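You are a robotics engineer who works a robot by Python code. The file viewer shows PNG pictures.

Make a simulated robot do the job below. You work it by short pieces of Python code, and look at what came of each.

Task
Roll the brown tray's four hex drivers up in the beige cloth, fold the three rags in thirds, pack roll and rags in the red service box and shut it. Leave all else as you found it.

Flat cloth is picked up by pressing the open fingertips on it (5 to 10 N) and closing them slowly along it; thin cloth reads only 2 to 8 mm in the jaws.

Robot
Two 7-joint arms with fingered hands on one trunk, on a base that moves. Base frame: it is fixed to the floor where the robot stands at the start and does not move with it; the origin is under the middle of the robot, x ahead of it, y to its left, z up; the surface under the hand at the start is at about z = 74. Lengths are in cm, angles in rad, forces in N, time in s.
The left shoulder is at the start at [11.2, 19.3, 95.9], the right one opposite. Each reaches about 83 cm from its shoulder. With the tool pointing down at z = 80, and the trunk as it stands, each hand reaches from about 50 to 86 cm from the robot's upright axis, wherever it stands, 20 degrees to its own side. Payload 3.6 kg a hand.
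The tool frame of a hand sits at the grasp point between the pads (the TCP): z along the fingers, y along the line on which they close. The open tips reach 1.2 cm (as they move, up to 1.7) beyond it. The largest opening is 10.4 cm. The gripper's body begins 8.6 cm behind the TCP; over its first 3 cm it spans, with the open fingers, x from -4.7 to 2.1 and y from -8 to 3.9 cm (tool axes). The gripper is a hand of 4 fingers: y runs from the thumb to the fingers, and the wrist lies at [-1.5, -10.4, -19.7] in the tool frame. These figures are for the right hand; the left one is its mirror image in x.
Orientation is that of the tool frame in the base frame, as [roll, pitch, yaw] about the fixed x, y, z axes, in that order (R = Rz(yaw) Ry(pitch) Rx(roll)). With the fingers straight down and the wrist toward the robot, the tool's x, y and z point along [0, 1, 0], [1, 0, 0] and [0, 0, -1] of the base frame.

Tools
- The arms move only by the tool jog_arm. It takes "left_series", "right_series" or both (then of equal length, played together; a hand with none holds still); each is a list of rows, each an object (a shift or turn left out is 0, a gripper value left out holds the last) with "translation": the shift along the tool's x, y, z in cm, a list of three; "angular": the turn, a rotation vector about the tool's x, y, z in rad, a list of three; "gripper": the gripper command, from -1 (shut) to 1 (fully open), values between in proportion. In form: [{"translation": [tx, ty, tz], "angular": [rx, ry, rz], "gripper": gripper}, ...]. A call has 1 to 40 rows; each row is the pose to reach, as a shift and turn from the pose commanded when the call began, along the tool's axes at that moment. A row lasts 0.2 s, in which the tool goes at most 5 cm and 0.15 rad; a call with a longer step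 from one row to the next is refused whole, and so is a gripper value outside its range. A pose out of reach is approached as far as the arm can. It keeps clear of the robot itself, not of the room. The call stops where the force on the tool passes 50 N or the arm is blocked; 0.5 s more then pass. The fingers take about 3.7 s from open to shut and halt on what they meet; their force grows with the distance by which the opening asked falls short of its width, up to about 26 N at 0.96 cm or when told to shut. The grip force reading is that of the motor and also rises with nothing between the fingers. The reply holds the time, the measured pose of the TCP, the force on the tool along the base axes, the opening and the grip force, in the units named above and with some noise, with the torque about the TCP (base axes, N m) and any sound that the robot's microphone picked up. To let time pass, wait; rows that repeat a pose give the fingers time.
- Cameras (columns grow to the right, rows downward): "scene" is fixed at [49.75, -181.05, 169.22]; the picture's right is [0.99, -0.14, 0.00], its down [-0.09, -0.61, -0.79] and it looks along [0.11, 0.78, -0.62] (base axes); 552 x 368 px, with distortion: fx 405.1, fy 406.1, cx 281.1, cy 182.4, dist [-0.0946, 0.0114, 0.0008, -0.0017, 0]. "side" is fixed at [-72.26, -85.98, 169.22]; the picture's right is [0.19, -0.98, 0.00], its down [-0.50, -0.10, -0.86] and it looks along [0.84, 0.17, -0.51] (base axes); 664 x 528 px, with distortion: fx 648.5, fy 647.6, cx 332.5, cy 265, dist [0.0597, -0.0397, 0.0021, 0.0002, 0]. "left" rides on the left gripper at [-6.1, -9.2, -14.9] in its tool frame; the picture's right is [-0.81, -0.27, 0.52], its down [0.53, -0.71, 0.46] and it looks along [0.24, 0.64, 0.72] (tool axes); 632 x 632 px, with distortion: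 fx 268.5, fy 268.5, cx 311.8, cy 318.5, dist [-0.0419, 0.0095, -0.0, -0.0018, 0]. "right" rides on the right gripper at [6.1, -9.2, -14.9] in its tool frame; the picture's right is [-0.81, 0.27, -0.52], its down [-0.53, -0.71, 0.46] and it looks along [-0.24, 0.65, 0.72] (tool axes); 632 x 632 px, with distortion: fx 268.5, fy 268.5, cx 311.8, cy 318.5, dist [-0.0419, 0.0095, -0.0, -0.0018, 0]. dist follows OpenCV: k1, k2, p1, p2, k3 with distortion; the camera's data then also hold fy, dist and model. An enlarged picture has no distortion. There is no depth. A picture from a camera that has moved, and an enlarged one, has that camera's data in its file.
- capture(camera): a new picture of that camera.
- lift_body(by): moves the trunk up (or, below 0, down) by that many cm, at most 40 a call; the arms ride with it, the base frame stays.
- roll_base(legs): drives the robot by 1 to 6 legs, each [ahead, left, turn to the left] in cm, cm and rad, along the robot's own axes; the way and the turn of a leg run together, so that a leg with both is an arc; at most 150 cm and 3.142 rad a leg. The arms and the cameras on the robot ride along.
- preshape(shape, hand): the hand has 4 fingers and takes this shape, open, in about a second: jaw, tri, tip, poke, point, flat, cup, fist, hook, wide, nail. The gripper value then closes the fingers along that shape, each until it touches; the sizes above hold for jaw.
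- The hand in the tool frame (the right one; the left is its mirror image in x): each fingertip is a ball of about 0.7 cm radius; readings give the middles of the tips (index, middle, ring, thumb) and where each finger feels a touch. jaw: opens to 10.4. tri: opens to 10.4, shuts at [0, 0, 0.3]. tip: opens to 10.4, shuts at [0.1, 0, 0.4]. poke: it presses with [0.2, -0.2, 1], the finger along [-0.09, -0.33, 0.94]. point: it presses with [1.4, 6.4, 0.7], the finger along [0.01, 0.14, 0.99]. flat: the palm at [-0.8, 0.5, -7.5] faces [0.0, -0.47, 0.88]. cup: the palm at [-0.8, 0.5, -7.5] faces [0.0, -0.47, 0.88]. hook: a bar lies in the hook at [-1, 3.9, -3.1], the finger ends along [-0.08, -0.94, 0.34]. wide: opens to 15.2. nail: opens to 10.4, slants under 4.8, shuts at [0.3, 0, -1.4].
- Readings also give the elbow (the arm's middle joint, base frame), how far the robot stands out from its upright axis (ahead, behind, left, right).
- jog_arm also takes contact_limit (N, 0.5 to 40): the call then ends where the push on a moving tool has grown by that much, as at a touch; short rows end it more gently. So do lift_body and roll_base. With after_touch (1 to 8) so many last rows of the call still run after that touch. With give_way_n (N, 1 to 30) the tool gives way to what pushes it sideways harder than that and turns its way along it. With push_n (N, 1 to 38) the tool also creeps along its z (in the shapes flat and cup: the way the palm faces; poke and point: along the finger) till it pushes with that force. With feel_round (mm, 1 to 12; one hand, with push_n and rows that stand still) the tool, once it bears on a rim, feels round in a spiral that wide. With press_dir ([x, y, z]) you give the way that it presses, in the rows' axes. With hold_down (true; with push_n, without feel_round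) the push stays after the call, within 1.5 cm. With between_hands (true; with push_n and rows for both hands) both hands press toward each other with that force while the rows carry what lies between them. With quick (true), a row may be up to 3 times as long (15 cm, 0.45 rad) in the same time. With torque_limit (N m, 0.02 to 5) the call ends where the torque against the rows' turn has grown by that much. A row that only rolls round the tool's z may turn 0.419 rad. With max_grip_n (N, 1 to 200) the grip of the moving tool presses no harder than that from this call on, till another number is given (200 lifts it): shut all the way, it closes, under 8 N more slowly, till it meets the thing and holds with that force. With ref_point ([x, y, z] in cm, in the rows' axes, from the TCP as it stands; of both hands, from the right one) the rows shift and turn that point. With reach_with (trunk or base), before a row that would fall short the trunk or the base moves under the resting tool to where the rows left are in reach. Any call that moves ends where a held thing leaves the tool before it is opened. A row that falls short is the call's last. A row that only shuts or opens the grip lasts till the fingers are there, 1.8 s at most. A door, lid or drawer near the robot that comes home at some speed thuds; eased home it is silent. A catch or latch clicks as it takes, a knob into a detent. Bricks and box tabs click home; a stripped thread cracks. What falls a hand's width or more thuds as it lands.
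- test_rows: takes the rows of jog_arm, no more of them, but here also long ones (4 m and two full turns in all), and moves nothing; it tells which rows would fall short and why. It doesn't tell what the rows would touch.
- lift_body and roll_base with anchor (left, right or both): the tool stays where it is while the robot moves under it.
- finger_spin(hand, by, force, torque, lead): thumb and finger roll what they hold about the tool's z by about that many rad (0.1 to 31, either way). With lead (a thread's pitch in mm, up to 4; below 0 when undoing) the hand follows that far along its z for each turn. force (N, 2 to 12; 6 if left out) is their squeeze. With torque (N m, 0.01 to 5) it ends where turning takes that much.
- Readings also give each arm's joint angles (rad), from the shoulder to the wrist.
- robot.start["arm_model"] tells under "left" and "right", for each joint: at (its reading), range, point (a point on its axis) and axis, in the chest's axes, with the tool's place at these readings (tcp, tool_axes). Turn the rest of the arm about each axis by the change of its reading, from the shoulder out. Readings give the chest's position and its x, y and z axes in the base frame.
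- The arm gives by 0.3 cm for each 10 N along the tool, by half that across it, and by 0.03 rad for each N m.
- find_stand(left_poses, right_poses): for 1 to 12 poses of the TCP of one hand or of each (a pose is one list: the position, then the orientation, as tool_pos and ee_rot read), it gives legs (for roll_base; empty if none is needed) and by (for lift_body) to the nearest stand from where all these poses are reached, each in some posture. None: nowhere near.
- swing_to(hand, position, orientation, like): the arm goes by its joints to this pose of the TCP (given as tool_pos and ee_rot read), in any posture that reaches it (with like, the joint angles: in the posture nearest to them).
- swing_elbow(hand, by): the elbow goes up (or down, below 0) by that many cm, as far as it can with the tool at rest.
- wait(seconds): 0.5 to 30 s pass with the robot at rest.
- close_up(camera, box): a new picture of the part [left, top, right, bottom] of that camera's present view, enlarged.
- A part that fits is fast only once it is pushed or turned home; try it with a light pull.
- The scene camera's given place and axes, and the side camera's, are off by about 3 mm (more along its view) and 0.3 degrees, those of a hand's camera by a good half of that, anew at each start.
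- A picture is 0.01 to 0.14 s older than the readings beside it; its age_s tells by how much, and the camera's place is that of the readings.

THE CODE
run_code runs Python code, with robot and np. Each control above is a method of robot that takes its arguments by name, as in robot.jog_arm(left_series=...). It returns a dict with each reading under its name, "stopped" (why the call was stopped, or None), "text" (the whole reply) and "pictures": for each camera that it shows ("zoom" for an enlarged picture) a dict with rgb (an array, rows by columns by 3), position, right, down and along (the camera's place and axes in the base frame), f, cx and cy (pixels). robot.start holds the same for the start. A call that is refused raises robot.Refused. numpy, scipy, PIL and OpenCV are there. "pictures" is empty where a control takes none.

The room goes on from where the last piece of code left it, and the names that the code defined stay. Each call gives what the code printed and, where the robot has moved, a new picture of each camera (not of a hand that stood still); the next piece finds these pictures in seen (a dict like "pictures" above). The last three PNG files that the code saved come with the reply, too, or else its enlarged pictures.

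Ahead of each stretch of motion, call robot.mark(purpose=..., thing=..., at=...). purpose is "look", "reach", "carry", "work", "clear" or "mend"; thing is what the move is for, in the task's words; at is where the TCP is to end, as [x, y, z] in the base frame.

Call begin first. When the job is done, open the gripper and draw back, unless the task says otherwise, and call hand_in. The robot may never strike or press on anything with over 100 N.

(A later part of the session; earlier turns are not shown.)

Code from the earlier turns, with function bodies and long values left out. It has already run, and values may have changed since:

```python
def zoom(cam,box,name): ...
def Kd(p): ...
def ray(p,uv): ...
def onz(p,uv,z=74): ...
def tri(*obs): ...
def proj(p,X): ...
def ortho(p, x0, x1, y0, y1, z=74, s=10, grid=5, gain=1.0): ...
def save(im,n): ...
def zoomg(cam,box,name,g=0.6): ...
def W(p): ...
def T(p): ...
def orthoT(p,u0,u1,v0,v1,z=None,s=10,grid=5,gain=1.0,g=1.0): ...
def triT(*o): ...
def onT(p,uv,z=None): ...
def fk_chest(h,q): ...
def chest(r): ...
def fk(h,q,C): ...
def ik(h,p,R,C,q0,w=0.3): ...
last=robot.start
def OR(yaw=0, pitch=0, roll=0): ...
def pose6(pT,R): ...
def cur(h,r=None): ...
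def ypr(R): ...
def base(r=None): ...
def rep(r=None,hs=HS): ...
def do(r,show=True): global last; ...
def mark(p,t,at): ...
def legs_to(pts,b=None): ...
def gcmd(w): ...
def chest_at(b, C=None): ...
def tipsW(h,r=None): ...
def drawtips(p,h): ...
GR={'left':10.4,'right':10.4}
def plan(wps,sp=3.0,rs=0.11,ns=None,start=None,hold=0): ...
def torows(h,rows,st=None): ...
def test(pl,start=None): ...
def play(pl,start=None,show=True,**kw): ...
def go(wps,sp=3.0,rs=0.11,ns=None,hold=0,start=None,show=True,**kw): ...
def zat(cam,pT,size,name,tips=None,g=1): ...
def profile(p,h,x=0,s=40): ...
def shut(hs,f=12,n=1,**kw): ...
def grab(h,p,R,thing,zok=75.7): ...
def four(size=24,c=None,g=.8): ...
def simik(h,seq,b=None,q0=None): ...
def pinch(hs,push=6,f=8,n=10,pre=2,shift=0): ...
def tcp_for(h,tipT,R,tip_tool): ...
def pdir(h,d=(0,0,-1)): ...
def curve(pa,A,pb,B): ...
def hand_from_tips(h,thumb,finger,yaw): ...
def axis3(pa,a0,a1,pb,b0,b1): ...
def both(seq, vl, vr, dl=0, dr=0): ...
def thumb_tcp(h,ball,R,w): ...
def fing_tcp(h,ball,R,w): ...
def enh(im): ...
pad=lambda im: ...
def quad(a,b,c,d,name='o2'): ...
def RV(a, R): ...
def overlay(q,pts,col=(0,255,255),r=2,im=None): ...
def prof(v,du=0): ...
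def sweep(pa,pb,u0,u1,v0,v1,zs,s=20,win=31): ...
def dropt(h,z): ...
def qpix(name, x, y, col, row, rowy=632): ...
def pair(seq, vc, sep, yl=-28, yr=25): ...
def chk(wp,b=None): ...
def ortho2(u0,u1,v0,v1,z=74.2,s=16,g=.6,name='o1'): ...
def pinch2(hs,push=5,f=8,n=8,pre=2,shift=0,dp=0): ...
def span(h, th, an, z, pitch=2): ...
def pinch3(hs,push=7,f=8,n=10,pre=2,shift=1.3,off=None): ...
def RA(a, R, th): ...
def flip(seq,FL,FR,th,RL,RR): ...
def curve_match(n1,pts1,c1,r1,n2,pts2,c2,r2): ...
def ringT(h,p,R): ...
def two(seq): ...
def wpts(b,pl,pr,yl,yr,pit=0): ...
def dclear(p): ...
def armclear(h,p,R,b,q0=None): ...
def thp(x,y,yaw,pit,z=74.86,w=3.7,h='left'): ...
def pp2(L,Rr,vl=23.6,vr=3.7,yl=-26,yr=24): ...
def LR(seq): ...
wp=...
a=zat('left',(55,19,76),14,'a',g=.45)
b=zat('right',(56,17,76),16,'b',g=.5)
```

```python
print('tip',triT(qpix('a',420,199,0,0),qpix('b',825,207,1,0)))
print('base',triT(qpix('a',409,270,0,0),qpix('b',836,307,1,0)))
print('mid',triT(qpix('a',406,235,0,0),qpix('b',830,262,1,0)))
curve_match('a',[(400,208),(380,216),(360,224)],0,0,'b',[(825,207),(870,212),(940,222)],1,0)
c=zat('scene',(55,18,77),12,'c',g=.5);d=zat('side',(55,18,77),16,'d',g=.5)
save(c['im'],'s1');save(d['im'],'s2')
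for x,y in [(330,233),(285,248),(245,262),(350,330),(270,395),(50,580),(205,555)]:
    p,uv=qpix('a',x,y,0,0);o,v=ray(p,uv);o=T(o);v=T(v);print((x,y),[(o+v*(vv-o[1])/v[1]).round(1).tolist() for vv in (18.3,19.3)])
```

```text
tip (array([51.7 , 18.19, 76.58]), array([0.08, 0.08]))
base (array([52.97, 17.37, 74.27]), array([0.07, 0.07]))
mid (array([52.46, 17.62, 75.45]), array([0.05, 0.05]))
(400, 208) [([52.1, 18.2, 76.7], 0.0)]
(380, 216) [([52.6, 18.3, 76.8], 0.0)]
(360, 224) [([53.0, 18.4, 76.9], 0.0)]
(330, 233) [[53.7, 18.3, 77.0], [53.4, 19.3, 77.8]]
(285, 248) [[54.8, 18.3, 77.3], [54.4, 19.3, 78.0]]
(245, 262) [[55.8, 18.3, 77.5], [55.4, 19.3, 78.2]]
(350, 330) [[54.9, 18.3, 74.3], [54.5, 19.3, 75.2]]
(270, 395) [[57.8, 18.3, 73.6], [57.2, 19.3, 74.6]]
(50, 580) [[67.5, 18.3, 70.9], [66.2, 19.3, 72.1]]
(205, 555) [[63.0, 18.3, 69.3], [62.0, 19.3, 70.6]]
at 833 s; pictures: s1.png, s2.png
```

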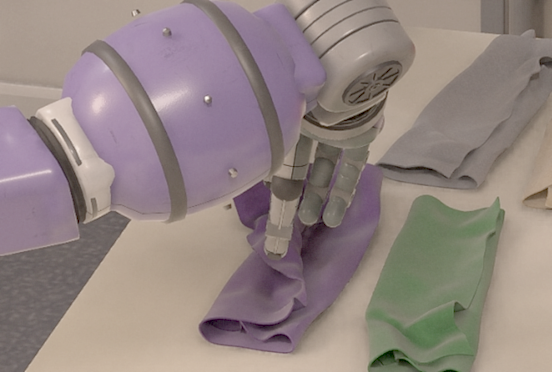

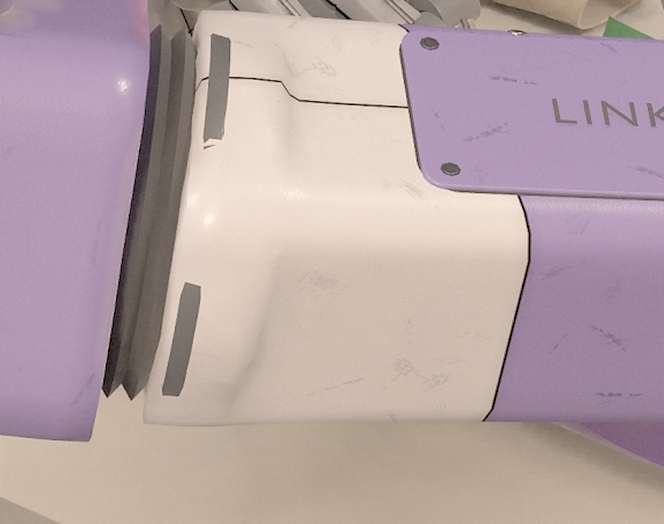

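```python
def thl(x,y,z,pit,lean,w,yaw=-90,h='left'):
    R=RV(lean,OR(yaw,pit));return (thumb_tcp(h,[x,y,z],R,w),R,w)
wp={'left':[thl(54.2,19.5,77.0,16,-12,3.8),thl(52.9,19.2,76.4,3,-24,2.0)]}
chk(wp)
mark('mend','purple rag',wp['left'][-1][0])
r=go(wp,sp=.8,rs=.08)
a=zat('left',(53,18,76),10,'a',g=.45);b=zat('right',(54,17,76),12,'b',g=.5)
save(np.hstack([a['im'],b['im']]),'s1');print(T(tipsW('left')))
```

```text
l [53.98 17.06 78.02] [-93.  16.  12.] q [ 1.3   0.99 -0.98  2.2   1.52 -0.81 -0.78] err 0.0 0.00 elb [35. 56. 92.] wr [52. 33. 94.]
  l [52.73 17.49 76.78] [-91.   3.  24.] q [ 1.21  0.94 -0.97  2.41  0.94 -0.99 -0.46] err 0.0 0.00 elb [35. 55. 90.] wr [46. 29. 95.]
t 835.5 stopped: None | base [13.06 12.02  0.06] chest z 107.28
  l [52.75 17.46 76.88] ypr [-91.5   2.5  24.3] w 2.22 gf 5.6 F [ 0.02 -0.63  0.8 ] elb [36. 56. 93.] q [ 1.36  0.98 -1.14  2.41  0.92 -0.92 -0.39]
  > ["left joints allow a turn about the tool's z of: [4.363, -0.349]"]
[[52.2  15.77 76.33]
 [53.77 15.88 77.21]
 [55.17 16.04 78.08]
 [52.73 18.84 76.59]]
at 836 s; pictures: scene, left, side, s1.png
```

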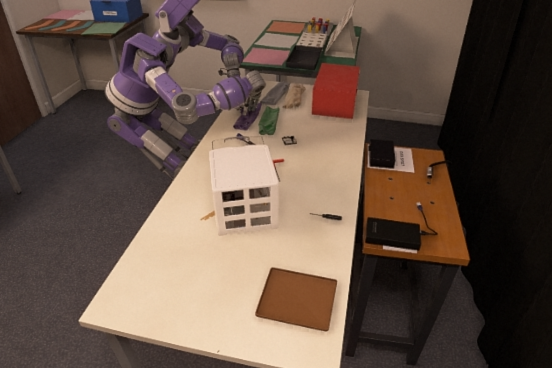

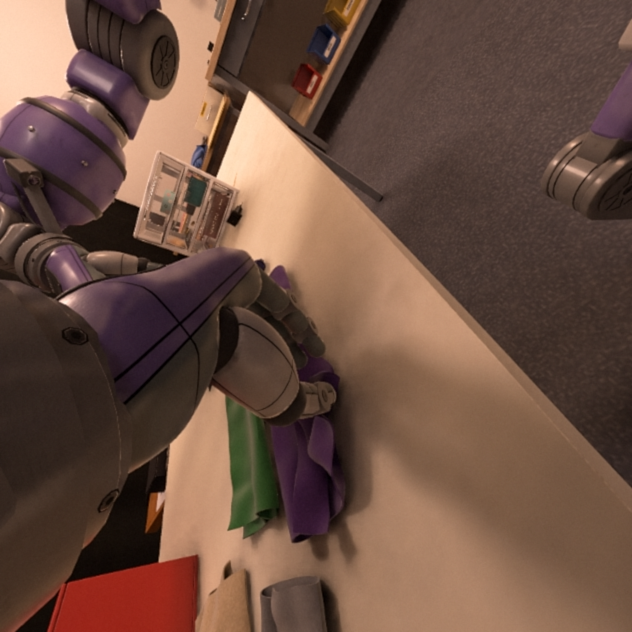

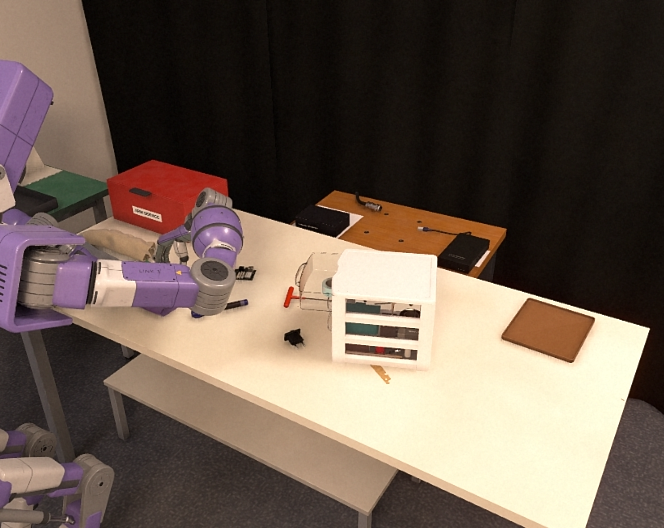

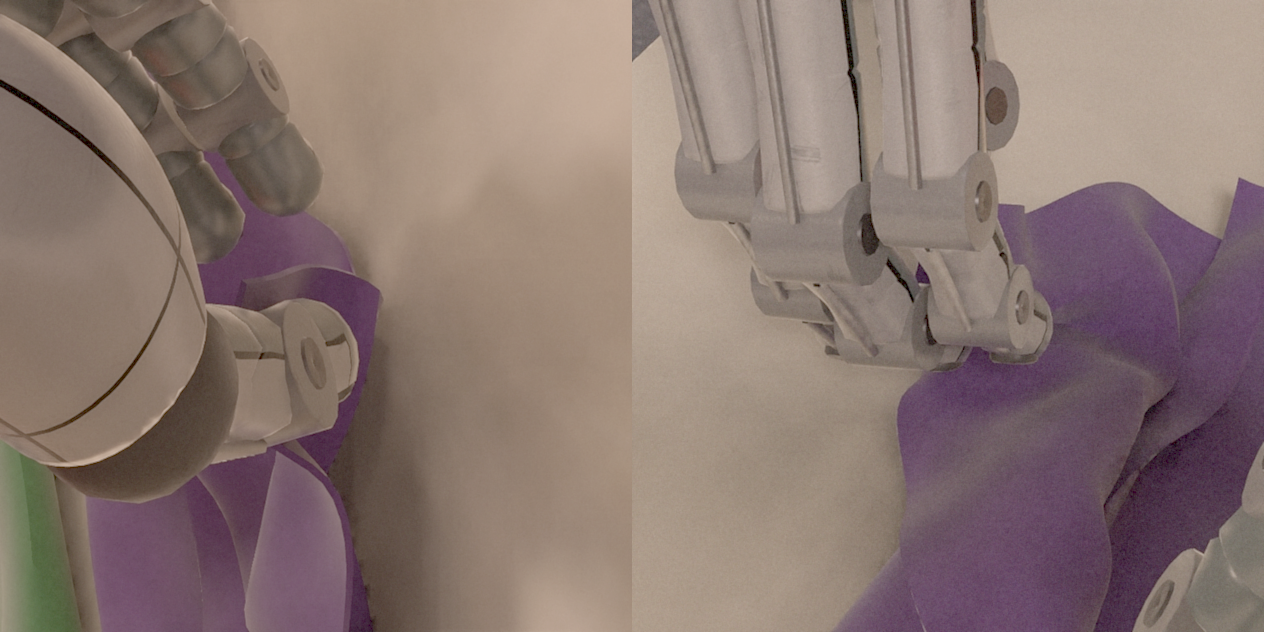

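```python
a=zat('left',(54,20,76),16,'a',g=.4);b=zat('right',(54,19,76),9,'b',g=.45);c=zat('scene',(55,18,77),12,'c',g=.5);d=zat('left',(53,19,76),6,'d',g=.4)
quad(a,b,c,d)
```

```text
at 836 s; pictures: o2.png
```

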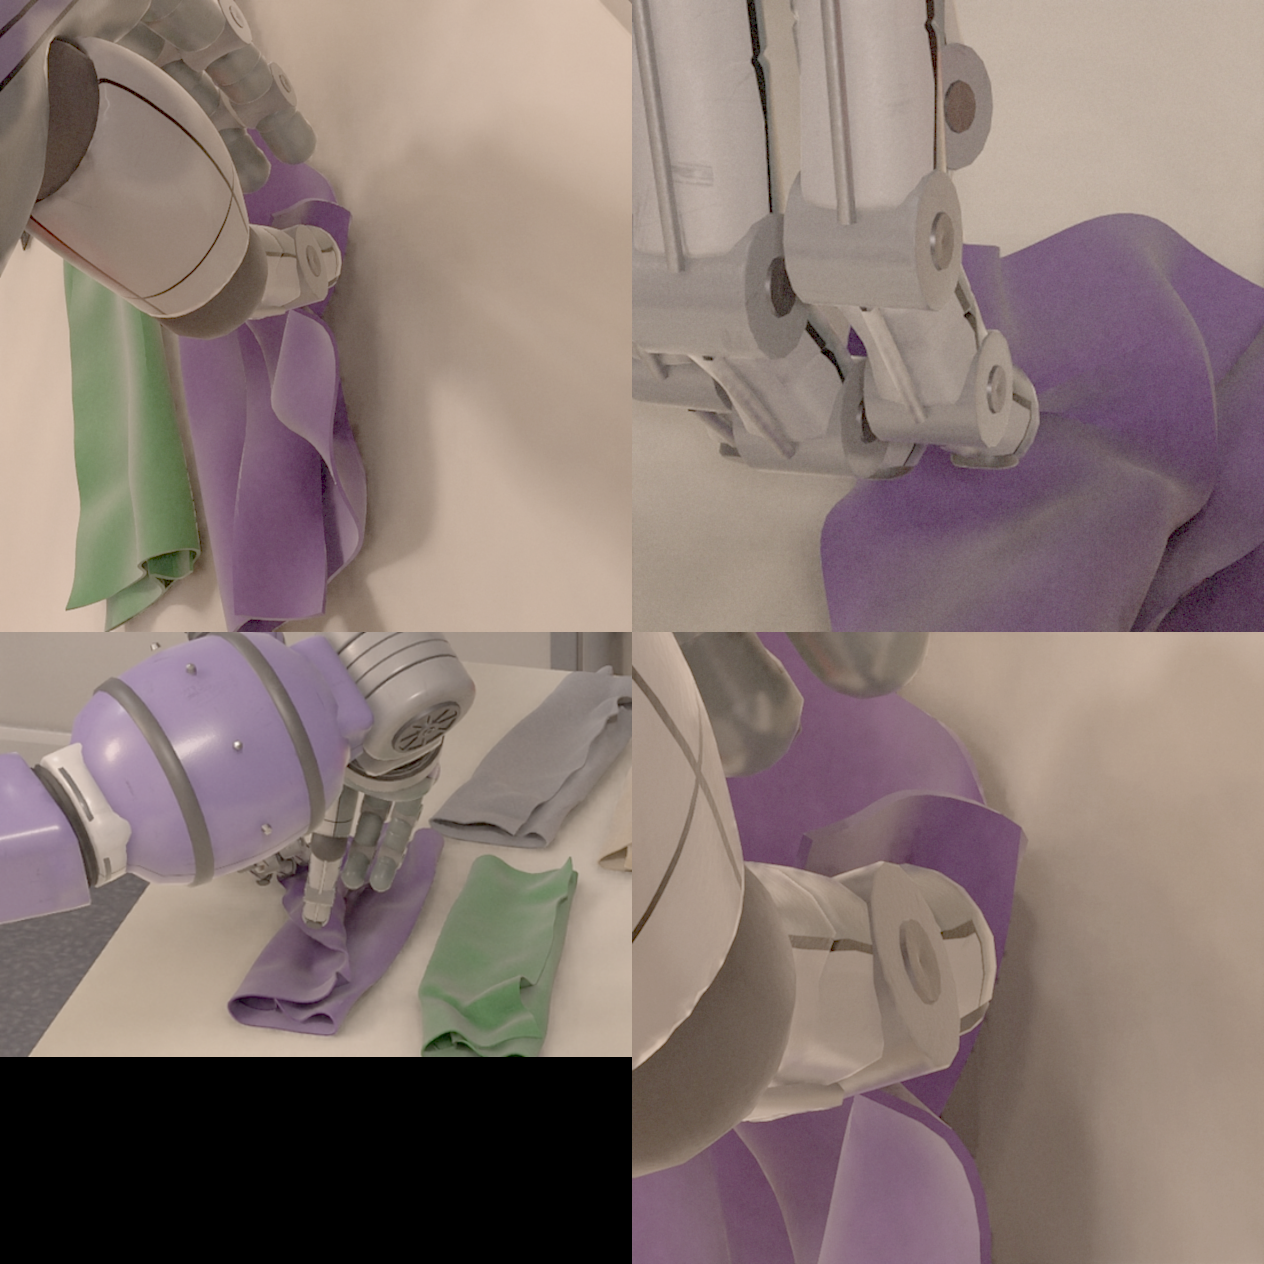

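```python
for pa in [(803,837),(855,1097),(1025,835),(910,790),(735,1130)]:
    print(pa,triT(qpix('d',*pa,1,1),qpix('b',998,247,1,0)))
for x,y in [(803,837),(910,790),(1025,835),(855,1097),(945,1115)]:
    p,uv=qpix('d',x,y,1,1);o,v=ray(p,uv);o=T(o);v=T(v);print((x,y),[(o+v*(vv-o[2])/v[2]).round(1).tolist() for vv in (74.3,75.5,76.5,77.5)])
print([l for l in last['text'].split('\n') if 'touch' in l])
```

```text
(803, 837) (array([53.78, 18.19, 77.61]), array([0.8, 0.8]))
(855, 1097) (array([54.09, 19.99, 76.77]), array([0., 0.]))
(1025, 835) (array([52.95, 19.21, 76.32]), array([1.45, 1.45]))
(910, 790) (array([53.27, 18.41, 77.09]), array([1.29, 1.29]))
(735, 1130) (array([54.51, 19.7 , 77.45]), array([0.45, 0.45]))
(803, 837) [[56.6, 15.0, 74.3], [55.2, 16.1, 75.5], [54.1, 17.0, 76.5], [52.9, 18.0, 77.5]]
(910, 790) [[54.6, 15.8, 74.3], [53.4, 16.8, 75.5], [52.3, 17.7, 76.5], [51.3, 18.6, 77.5]]
(1025, 835) [[53.1, 17.4, 74.3], [52.0, 18.3, 75.5], [51.1, 19.1, 76.5], [50.3, 19.8, 77.5]]
(855, 1097) [[57.0, 18.3, 74.3], [55.6, 19.1, 75.5], [54.4, 19.8, 76.5], [53.2, 20.5, 77.5]]
(945, 1115) [[55.7, 19.2, 74.3], [54.4, 20.0, 75.5], [53.3, 20.6, 76.5], [52.2, 21.2, 77.5]]
[]
at 836 s; pictures: none, as the robot has not moved
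```

```python
R=OR(-55,0,20)
p1=thumb_tcp('left',[52.85,18.95,76.3],R,2.3)
print(p1)
wp={'left':[(p1,R,2.3)]}
chk(wp)
mark('mend','purple rag',p1)
r=go(wp,ns=[6])
a=zat('left',(54,18,76),9,'a',g=.4);b=zat('right',(54,18,76),10,'b',g=.45)
save(np.hstack([a['im'],b['im']]),'s1');print(T(tipsW('left')))
```

```text
[53.84 17.35 76.61]
  l [53.84 17.35 76.61] [-55.  -0.  20.] q [ 1.25  0.71 -1.07  2.47  0.42 -1.47  0.3 ] err 0.0 0.00 elb [38. 50. 87.] wr [43. 23. 96.]
t 837.8 stopped: None | base [13.05 12.01  0.06] chest z 107.28
  l [53.81 17.3  76.61] ypr [-55.    0.1  19.6] w 2.09 gf 0.0 F [ 0.13 -0.91  0.2 ] elb [38. 50. 87.] q [ 1.25  0.72 -1.07  2.47  0.43 -1.47  0.31]
  > ["left joints allow a turn about the tool's z of: [4.189, -2.094]"]
[[54.49 15.61 76.01]
 [55.8  16.51 76.65]
 [56.99 17.23 77.43]
 [52.76 18.9  76.35]]
at 838 s; pictures: scene, left, side, s1.png
```

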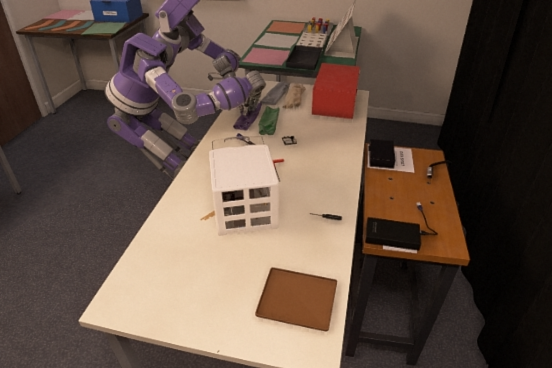

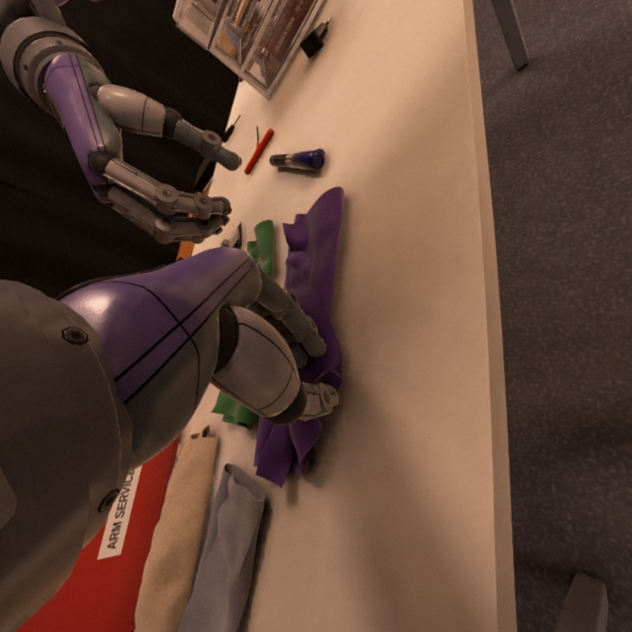

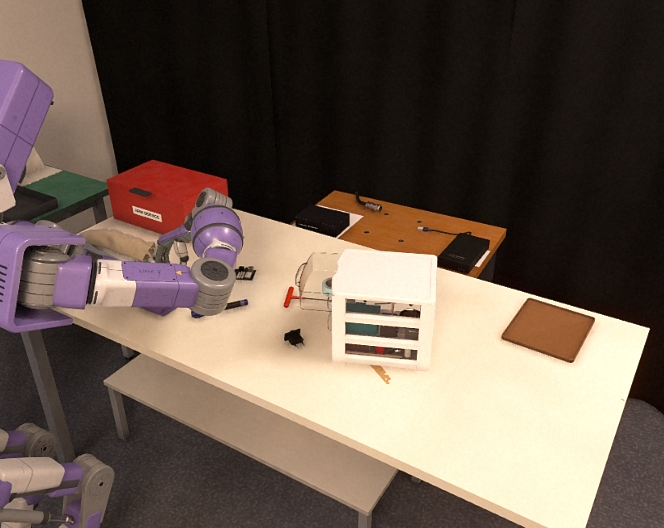

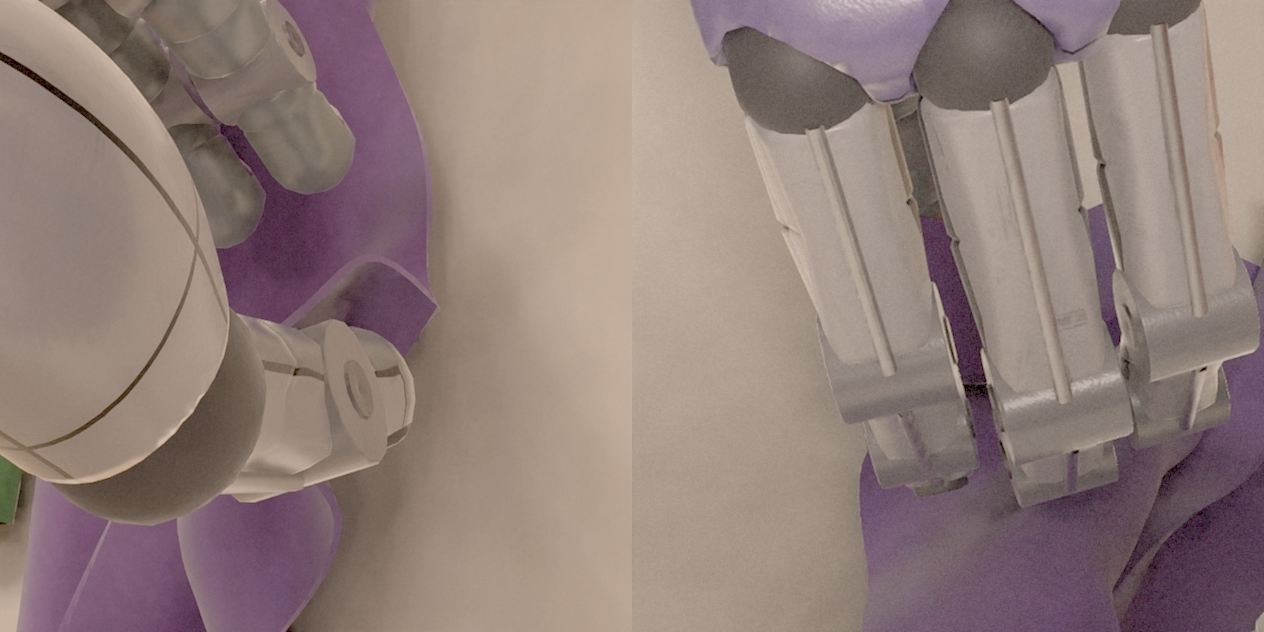

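```python
mark('mend','purple rag',[54.5,18.8,79.3])
r=robot.jog_arm(left_series=[{'gripper':gcmd(1.4),'translation':[.1,-.1,.1]},{'gripper':gcmd(.6),'translation':[.2,-.25,.2]},{'gripper':-1,'translation':[.2,-.35,.25]},{'gripper':-1,'translation':[.2,-.35,.25]}],max_grip_n=8);do(r);GR['left']=0
p,_=cur('left')
r=go({'left':[((53.9,18.1,77.8),OR(-55,0,15),0),((55.3,18.9,79.6),OR(-55,0,6),0)]},ns=[3,3])
a=zat('left',(55,18,77),12,'a',g=.4);b=zat('right',(55,17,77),14,'b',g=.45)
save(np.hstack([a['im'],b['im']]),'s1');print(T(tipsW('left')))
```

```text
t 839.0 stopped: None | base [13.05 12.01  0.06] chest z 107.28
  l [53.83 17.76 76.44] ypr [-55.3   0.1  19.7] w 0.0 gf 0.0 F [-0.11 -1.43  0.7 ] elb [38. 50. 87.] q [ 1.24  0.74 -1.07  2.47  0.43 -1.45  0.3 ]
  r [60.97  2.01 83.46] ypr [93.1 -0.1 15.9] w 3.89 gf 0.0 F [-0.35 -0.77  0.9 ] elb [ 46. -25.  97.] q [ 1.76  0.7  -1.07  1.57  1.89 -1.52 -0.73]
  > ["left joints allow a turn about the tool's z of: [4.363, -2.094]"]
t 840.9 stopped: None | base [13.05 12.01  0.06] chest z 107.27
  l [55.28 18.94 79.54] ypr [-54.5  -0.2   6.2] w 0.0 gf 8.2 F [-0.3  -0.64  0.2 ] elb [39. 52. 90.] q [ 1.34  0.82 -0.91  2.37  0.88 -1.35  0.28]
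  > ["left joints allow a turn about the tool's z of: [3.665, -0.873]"]
[[55.08 18.18 79.02]
 [56.37 19.46 79.24]
 [57.6  20.54 79.82]
 [54.98 19.41 79.08]]
at 843 s; pictures: scene, left, side, s1.png
```

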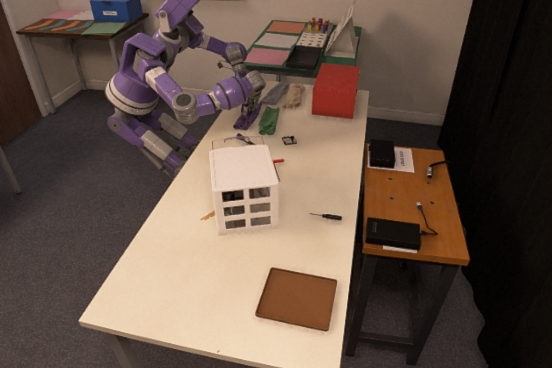

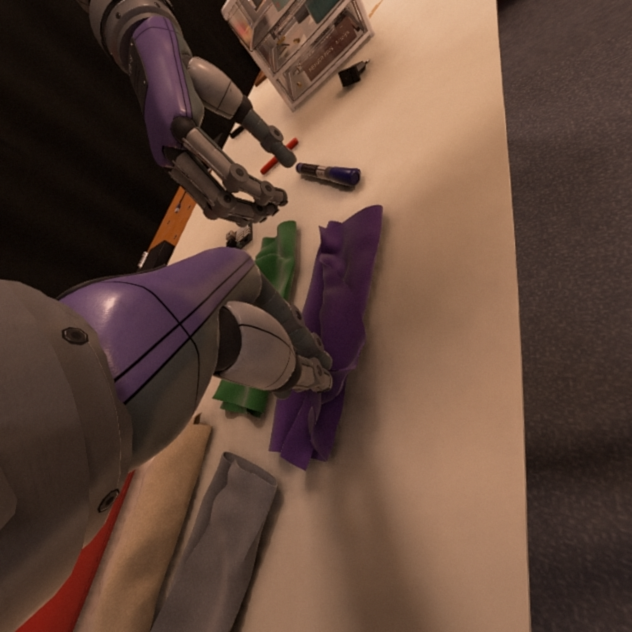

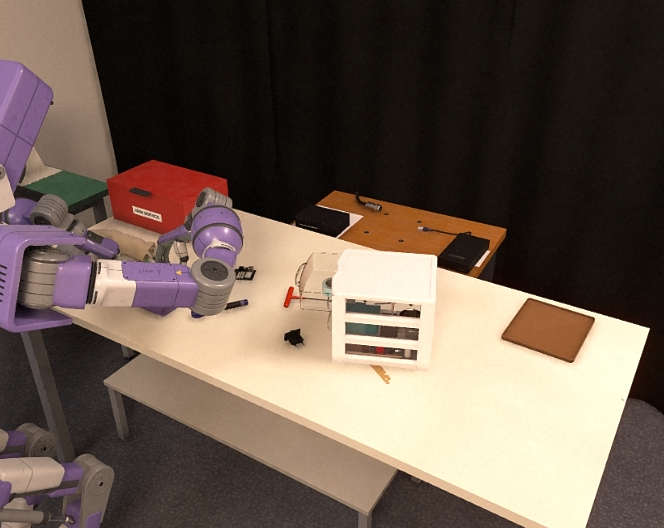

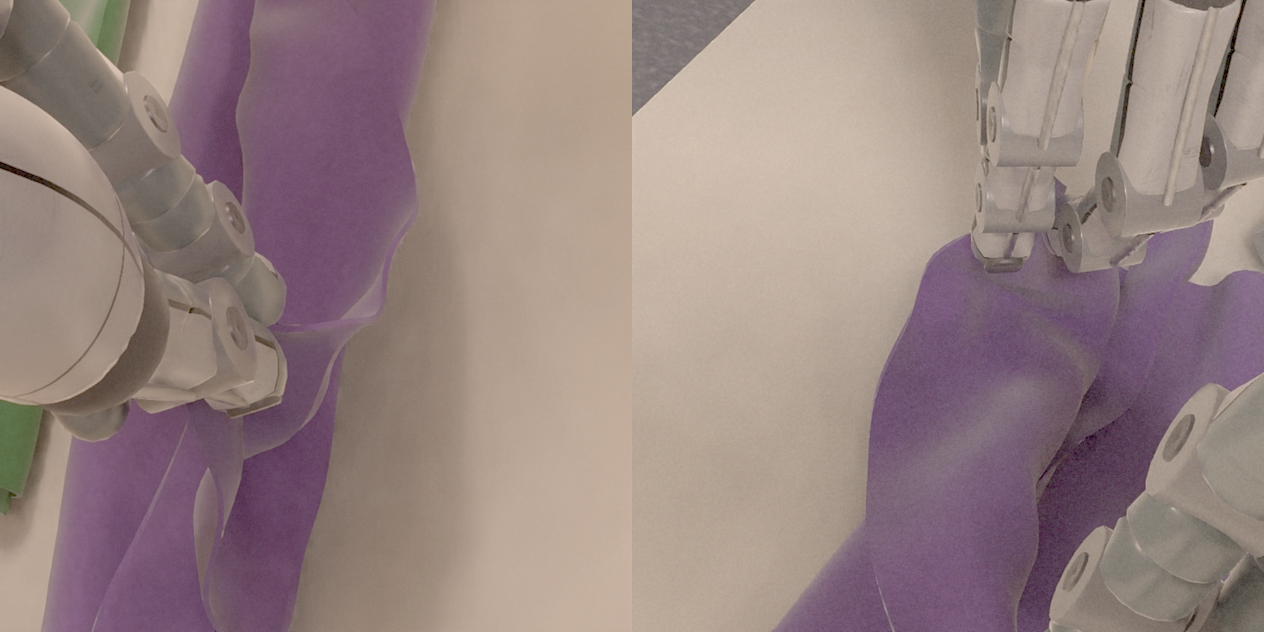

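```python
wp={'left':[((57.5,20.2,81),RV(6,OR(-48)),0),((60.2,21.9,80.4),RV(20,OR(-40)),0),((62.0,23.4,78.7),RV(32,OR(-35)),0),((62.3,23.8,77.8),RV(35,OR(-35)),0)]}
chk(wp)
mark('mend','purple rag',wp['left'][-1][0])
r=go(wp,sp=1.0,rs=.08)
a=zat('left',(59,19,76),18,'a',g=.4);b=zat('right',(59,15,76),22,'b',g=.45)
save(np.hstack([a['im'],b['im']]),'s1');print(T(tipsW('left')))
```

```text
l [57.5 20.2 81. ] [-48.  -4.  -4.] q [ 1.4   0.8  -0.82  2.21  1.11 -1.39  0.31] err 0.0 0.00 elb [40. 52. 91.] wr [ 54.  29. 101.]
  l [60.2 21.9 80.4] [-42. -15. -13.] q [ 1.48  0.72 -0.83  1.94  1.26 -1.53  0.34] err 0.0 0.00 elb [42. 50. 92.] wr [ 60.  30. 101.]
  l [62.  23.4 78.7] [-40. -26. -20.] q [ 1.54  0.64 -0.86  1.67  1.33 -1.63  0.31] err 0.0 0.00 elb [44. 48. 92.] wr [ 66.  31. 100.]
  l [62.3 23.8 77.8] [-41. -28. -22.] q [ 1.54  0.62 -0.86  1.6   1.35 -1.65  0.27] err 0.0 0.00 elb [45. 48. 92.] wr [67. 31. 98.]
t 846.2 stopped: None | base [13.05 12.01  0.06] chest z 107.28
  l [62.27 23.72 77.81] ypr [-40.7 -27.7 -22. ] w 0.0 gf 8.0 F [-0.63 -0.02  0.9 ] elb [44. 48. 92.] q [ 1.54  0.62 -0.87  1.6   1.36 -1.64  0.27]
  > ["left joints allow a turn about the tool's z of: [1.396, -2.443]"]
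[[62.03 22.89 77.43]
 [62.7  24.54 76.98]
 [63.61 26.01 76.83]
 [61.65 24.07 77.81]]
at 848 s; pictures: scene, left, side, s1.png
```

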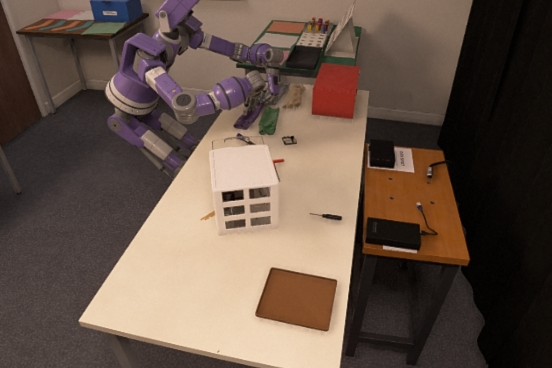

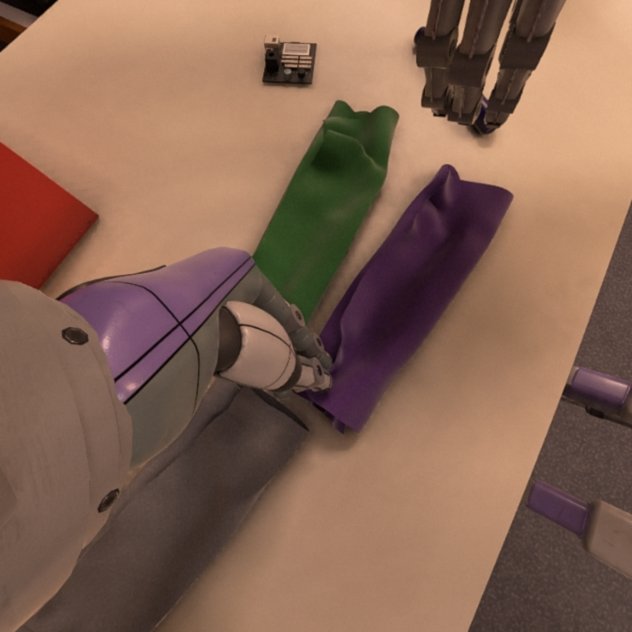

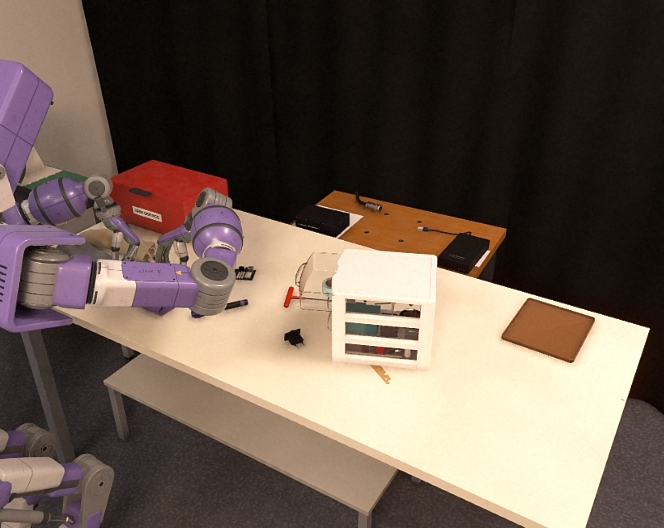

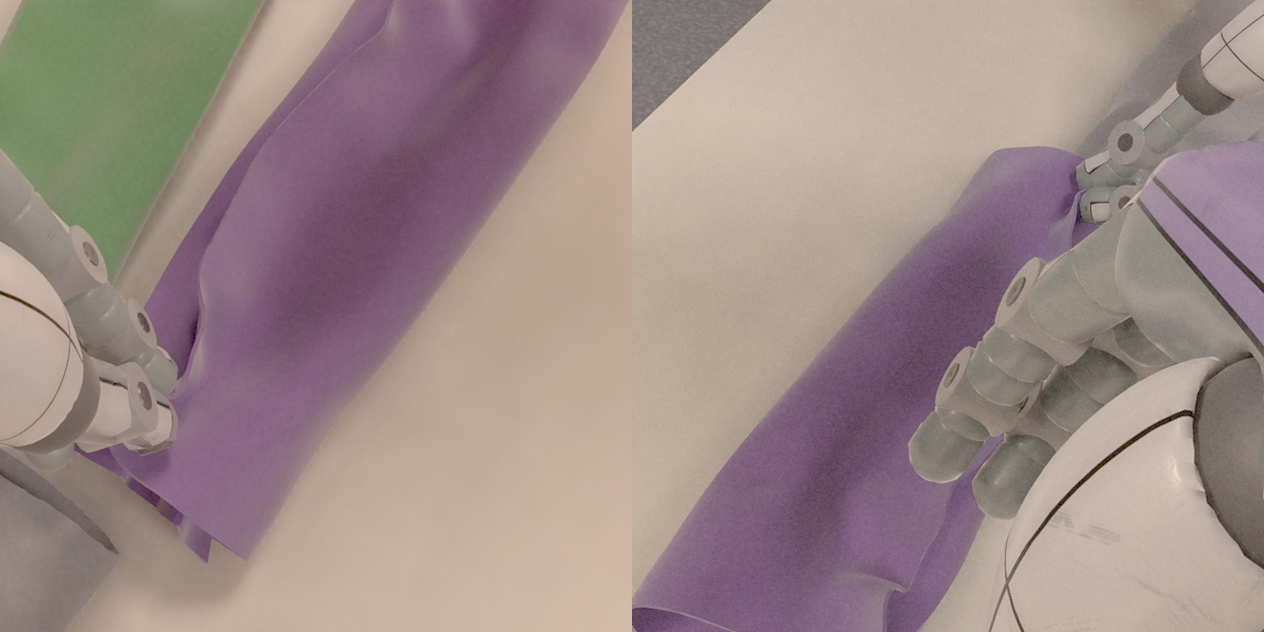

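```python
R=RV(35,OR(-35))
wp={'left':[((63.0,23.7,77.9),R,1.4),((63.8,23.7,78.8),RV(32,OR(-35)),2.6),((65,24.5,83),RV(18,OR(-30)),3.5)]}
mark('clear','purple rag',wp['left'][-1][0])
r=go(wp,ns=[3,3,4])
a=zat('left',(59,17,76),24,'a',g=.45);b=zat('right',(59,10,76),24,'b',g=.45);c=zat('scene',(62,18,76),26,'c',g=.55);d=zat('right',(86,37,84),30,'d',g=.6)
quad(a,b,c,d)
ortho2(50,80,-6,32,z=75.3,s=15,g=.5)
```

```text
t 851.0 stopped: None | base [13.05 12.01  0.06] chest z 107.28
  l [65.03 24.55 82.97] ypr [-31.5 -15.9  -9.2] w 3.5 gf 0.1 F [-0.36 -0.46  0.3 ] elb [44. 50. 94.] q [ 1.59  0.7  -0.82  1.81  1.2  -1.59  0.39]
  > ["left joints allow a turn about the tool's z of: [1.92, -2.793]"]
at 851 s; pictures: scene, left, side, o2.png, o1.png
```

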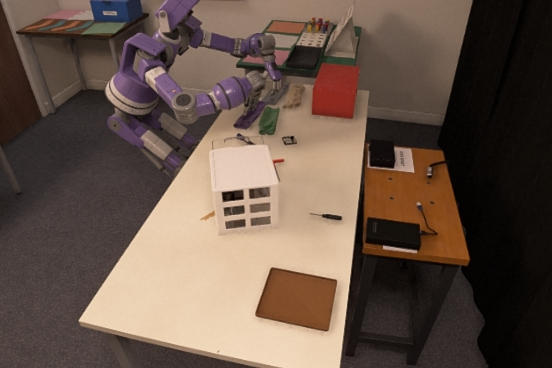

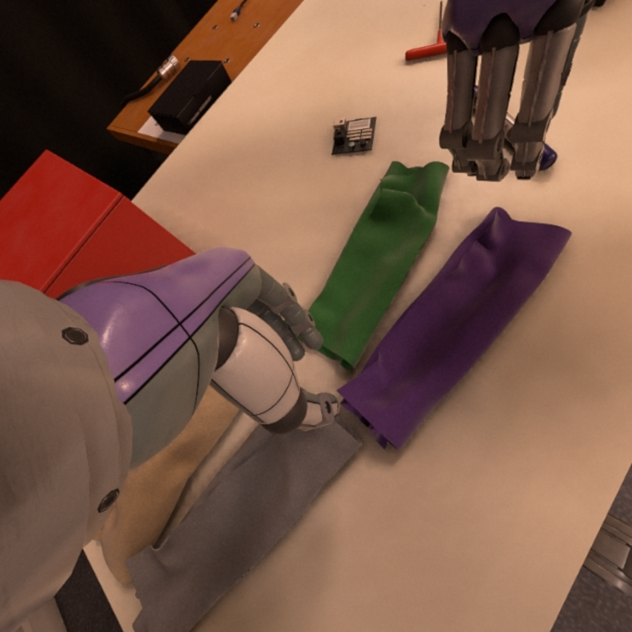

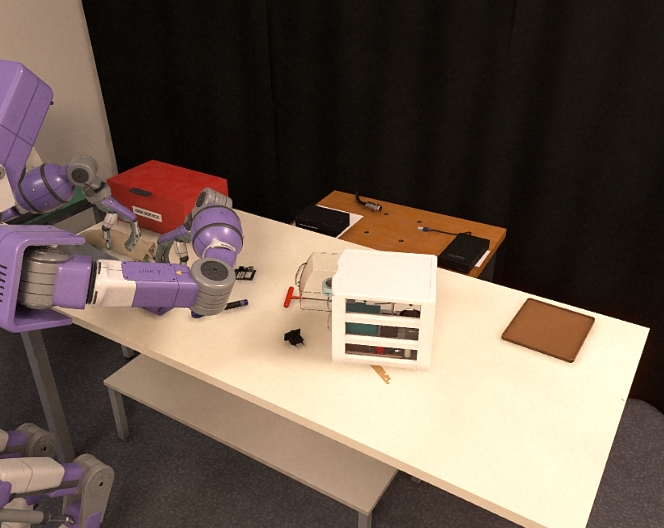

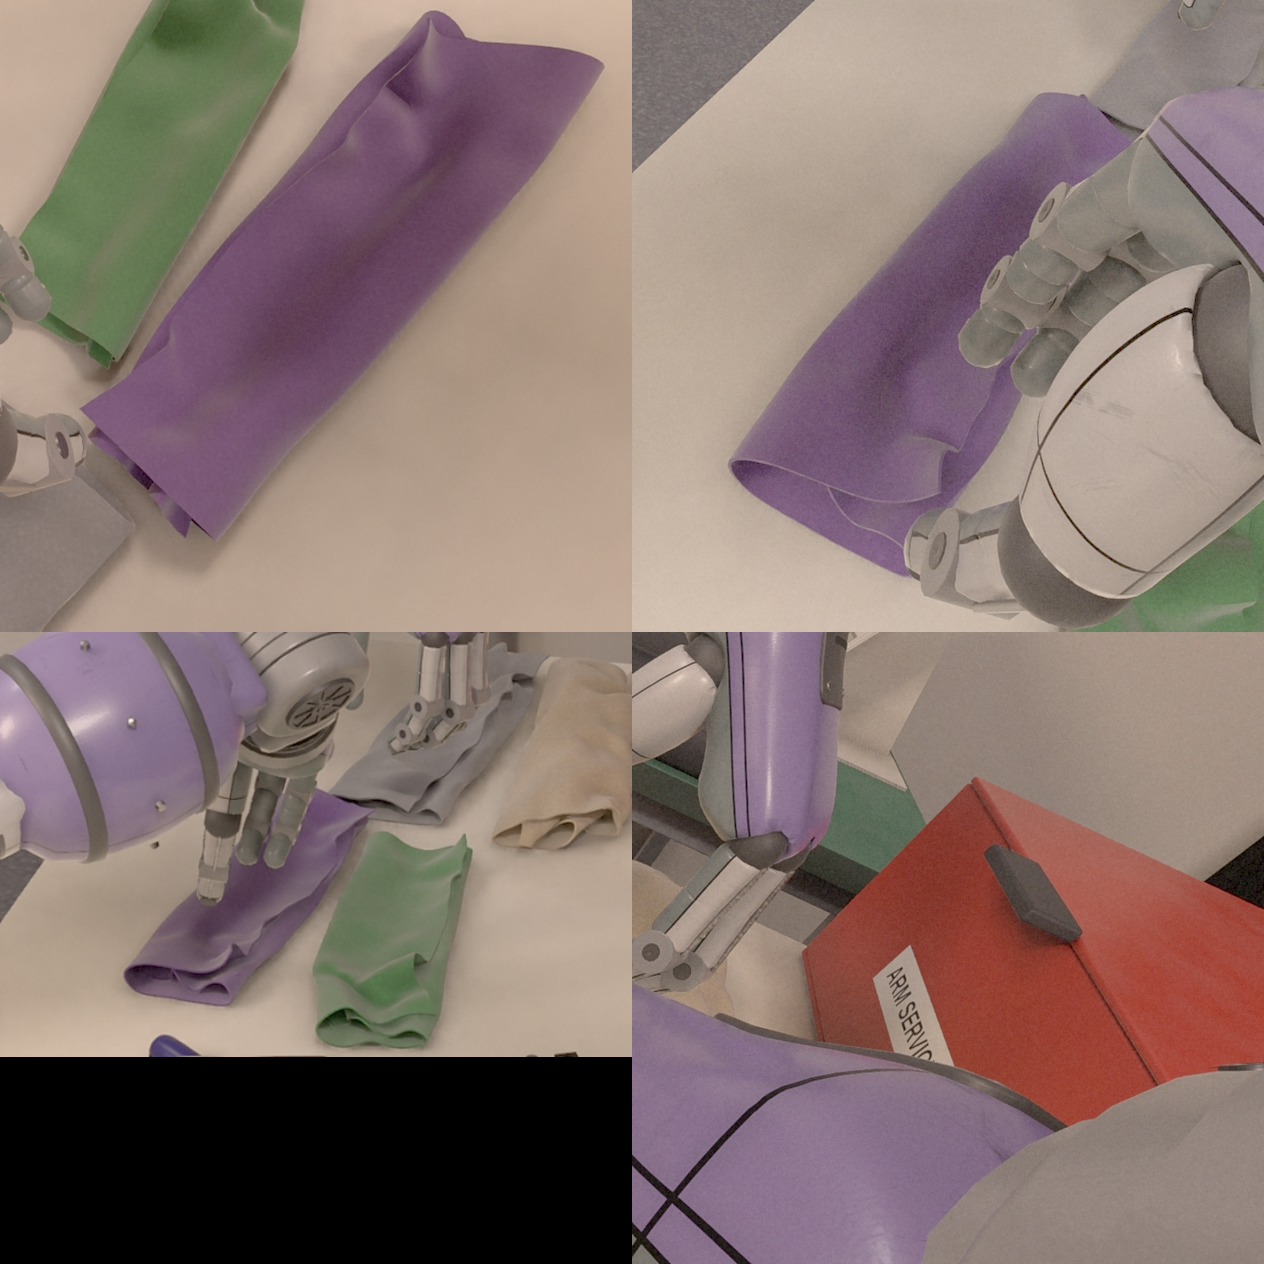

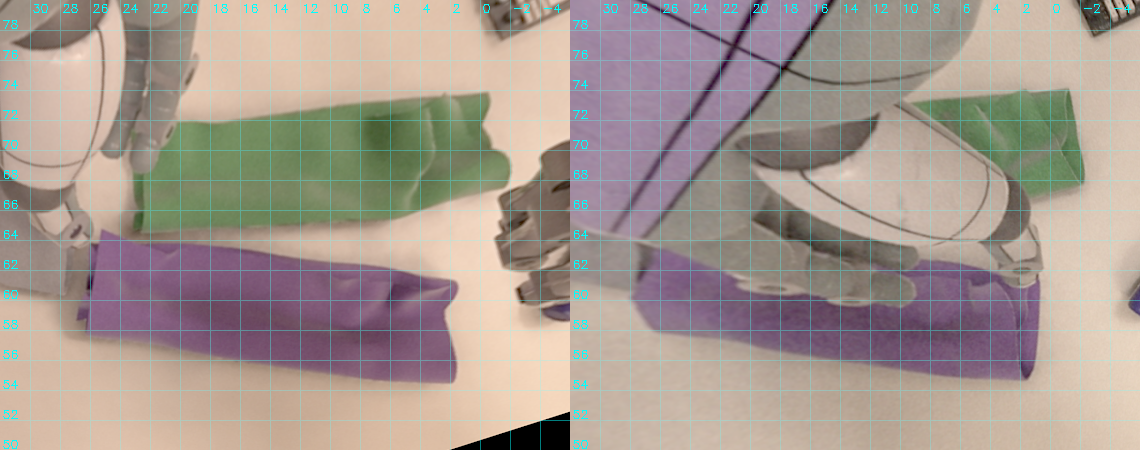

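```python
a=zat('right',(86,37,88),14,'a',g=.6);b=zat('side',(92,37,86),40,'b',g=.8);c=zat('scene',(97,30,84),36,'c',g=.6);d=zat('scene',(107,23,87),10,'d',g=.5)
quad(a,b,c,d)
```

```text
at 851 s; pictures: o2.png
```

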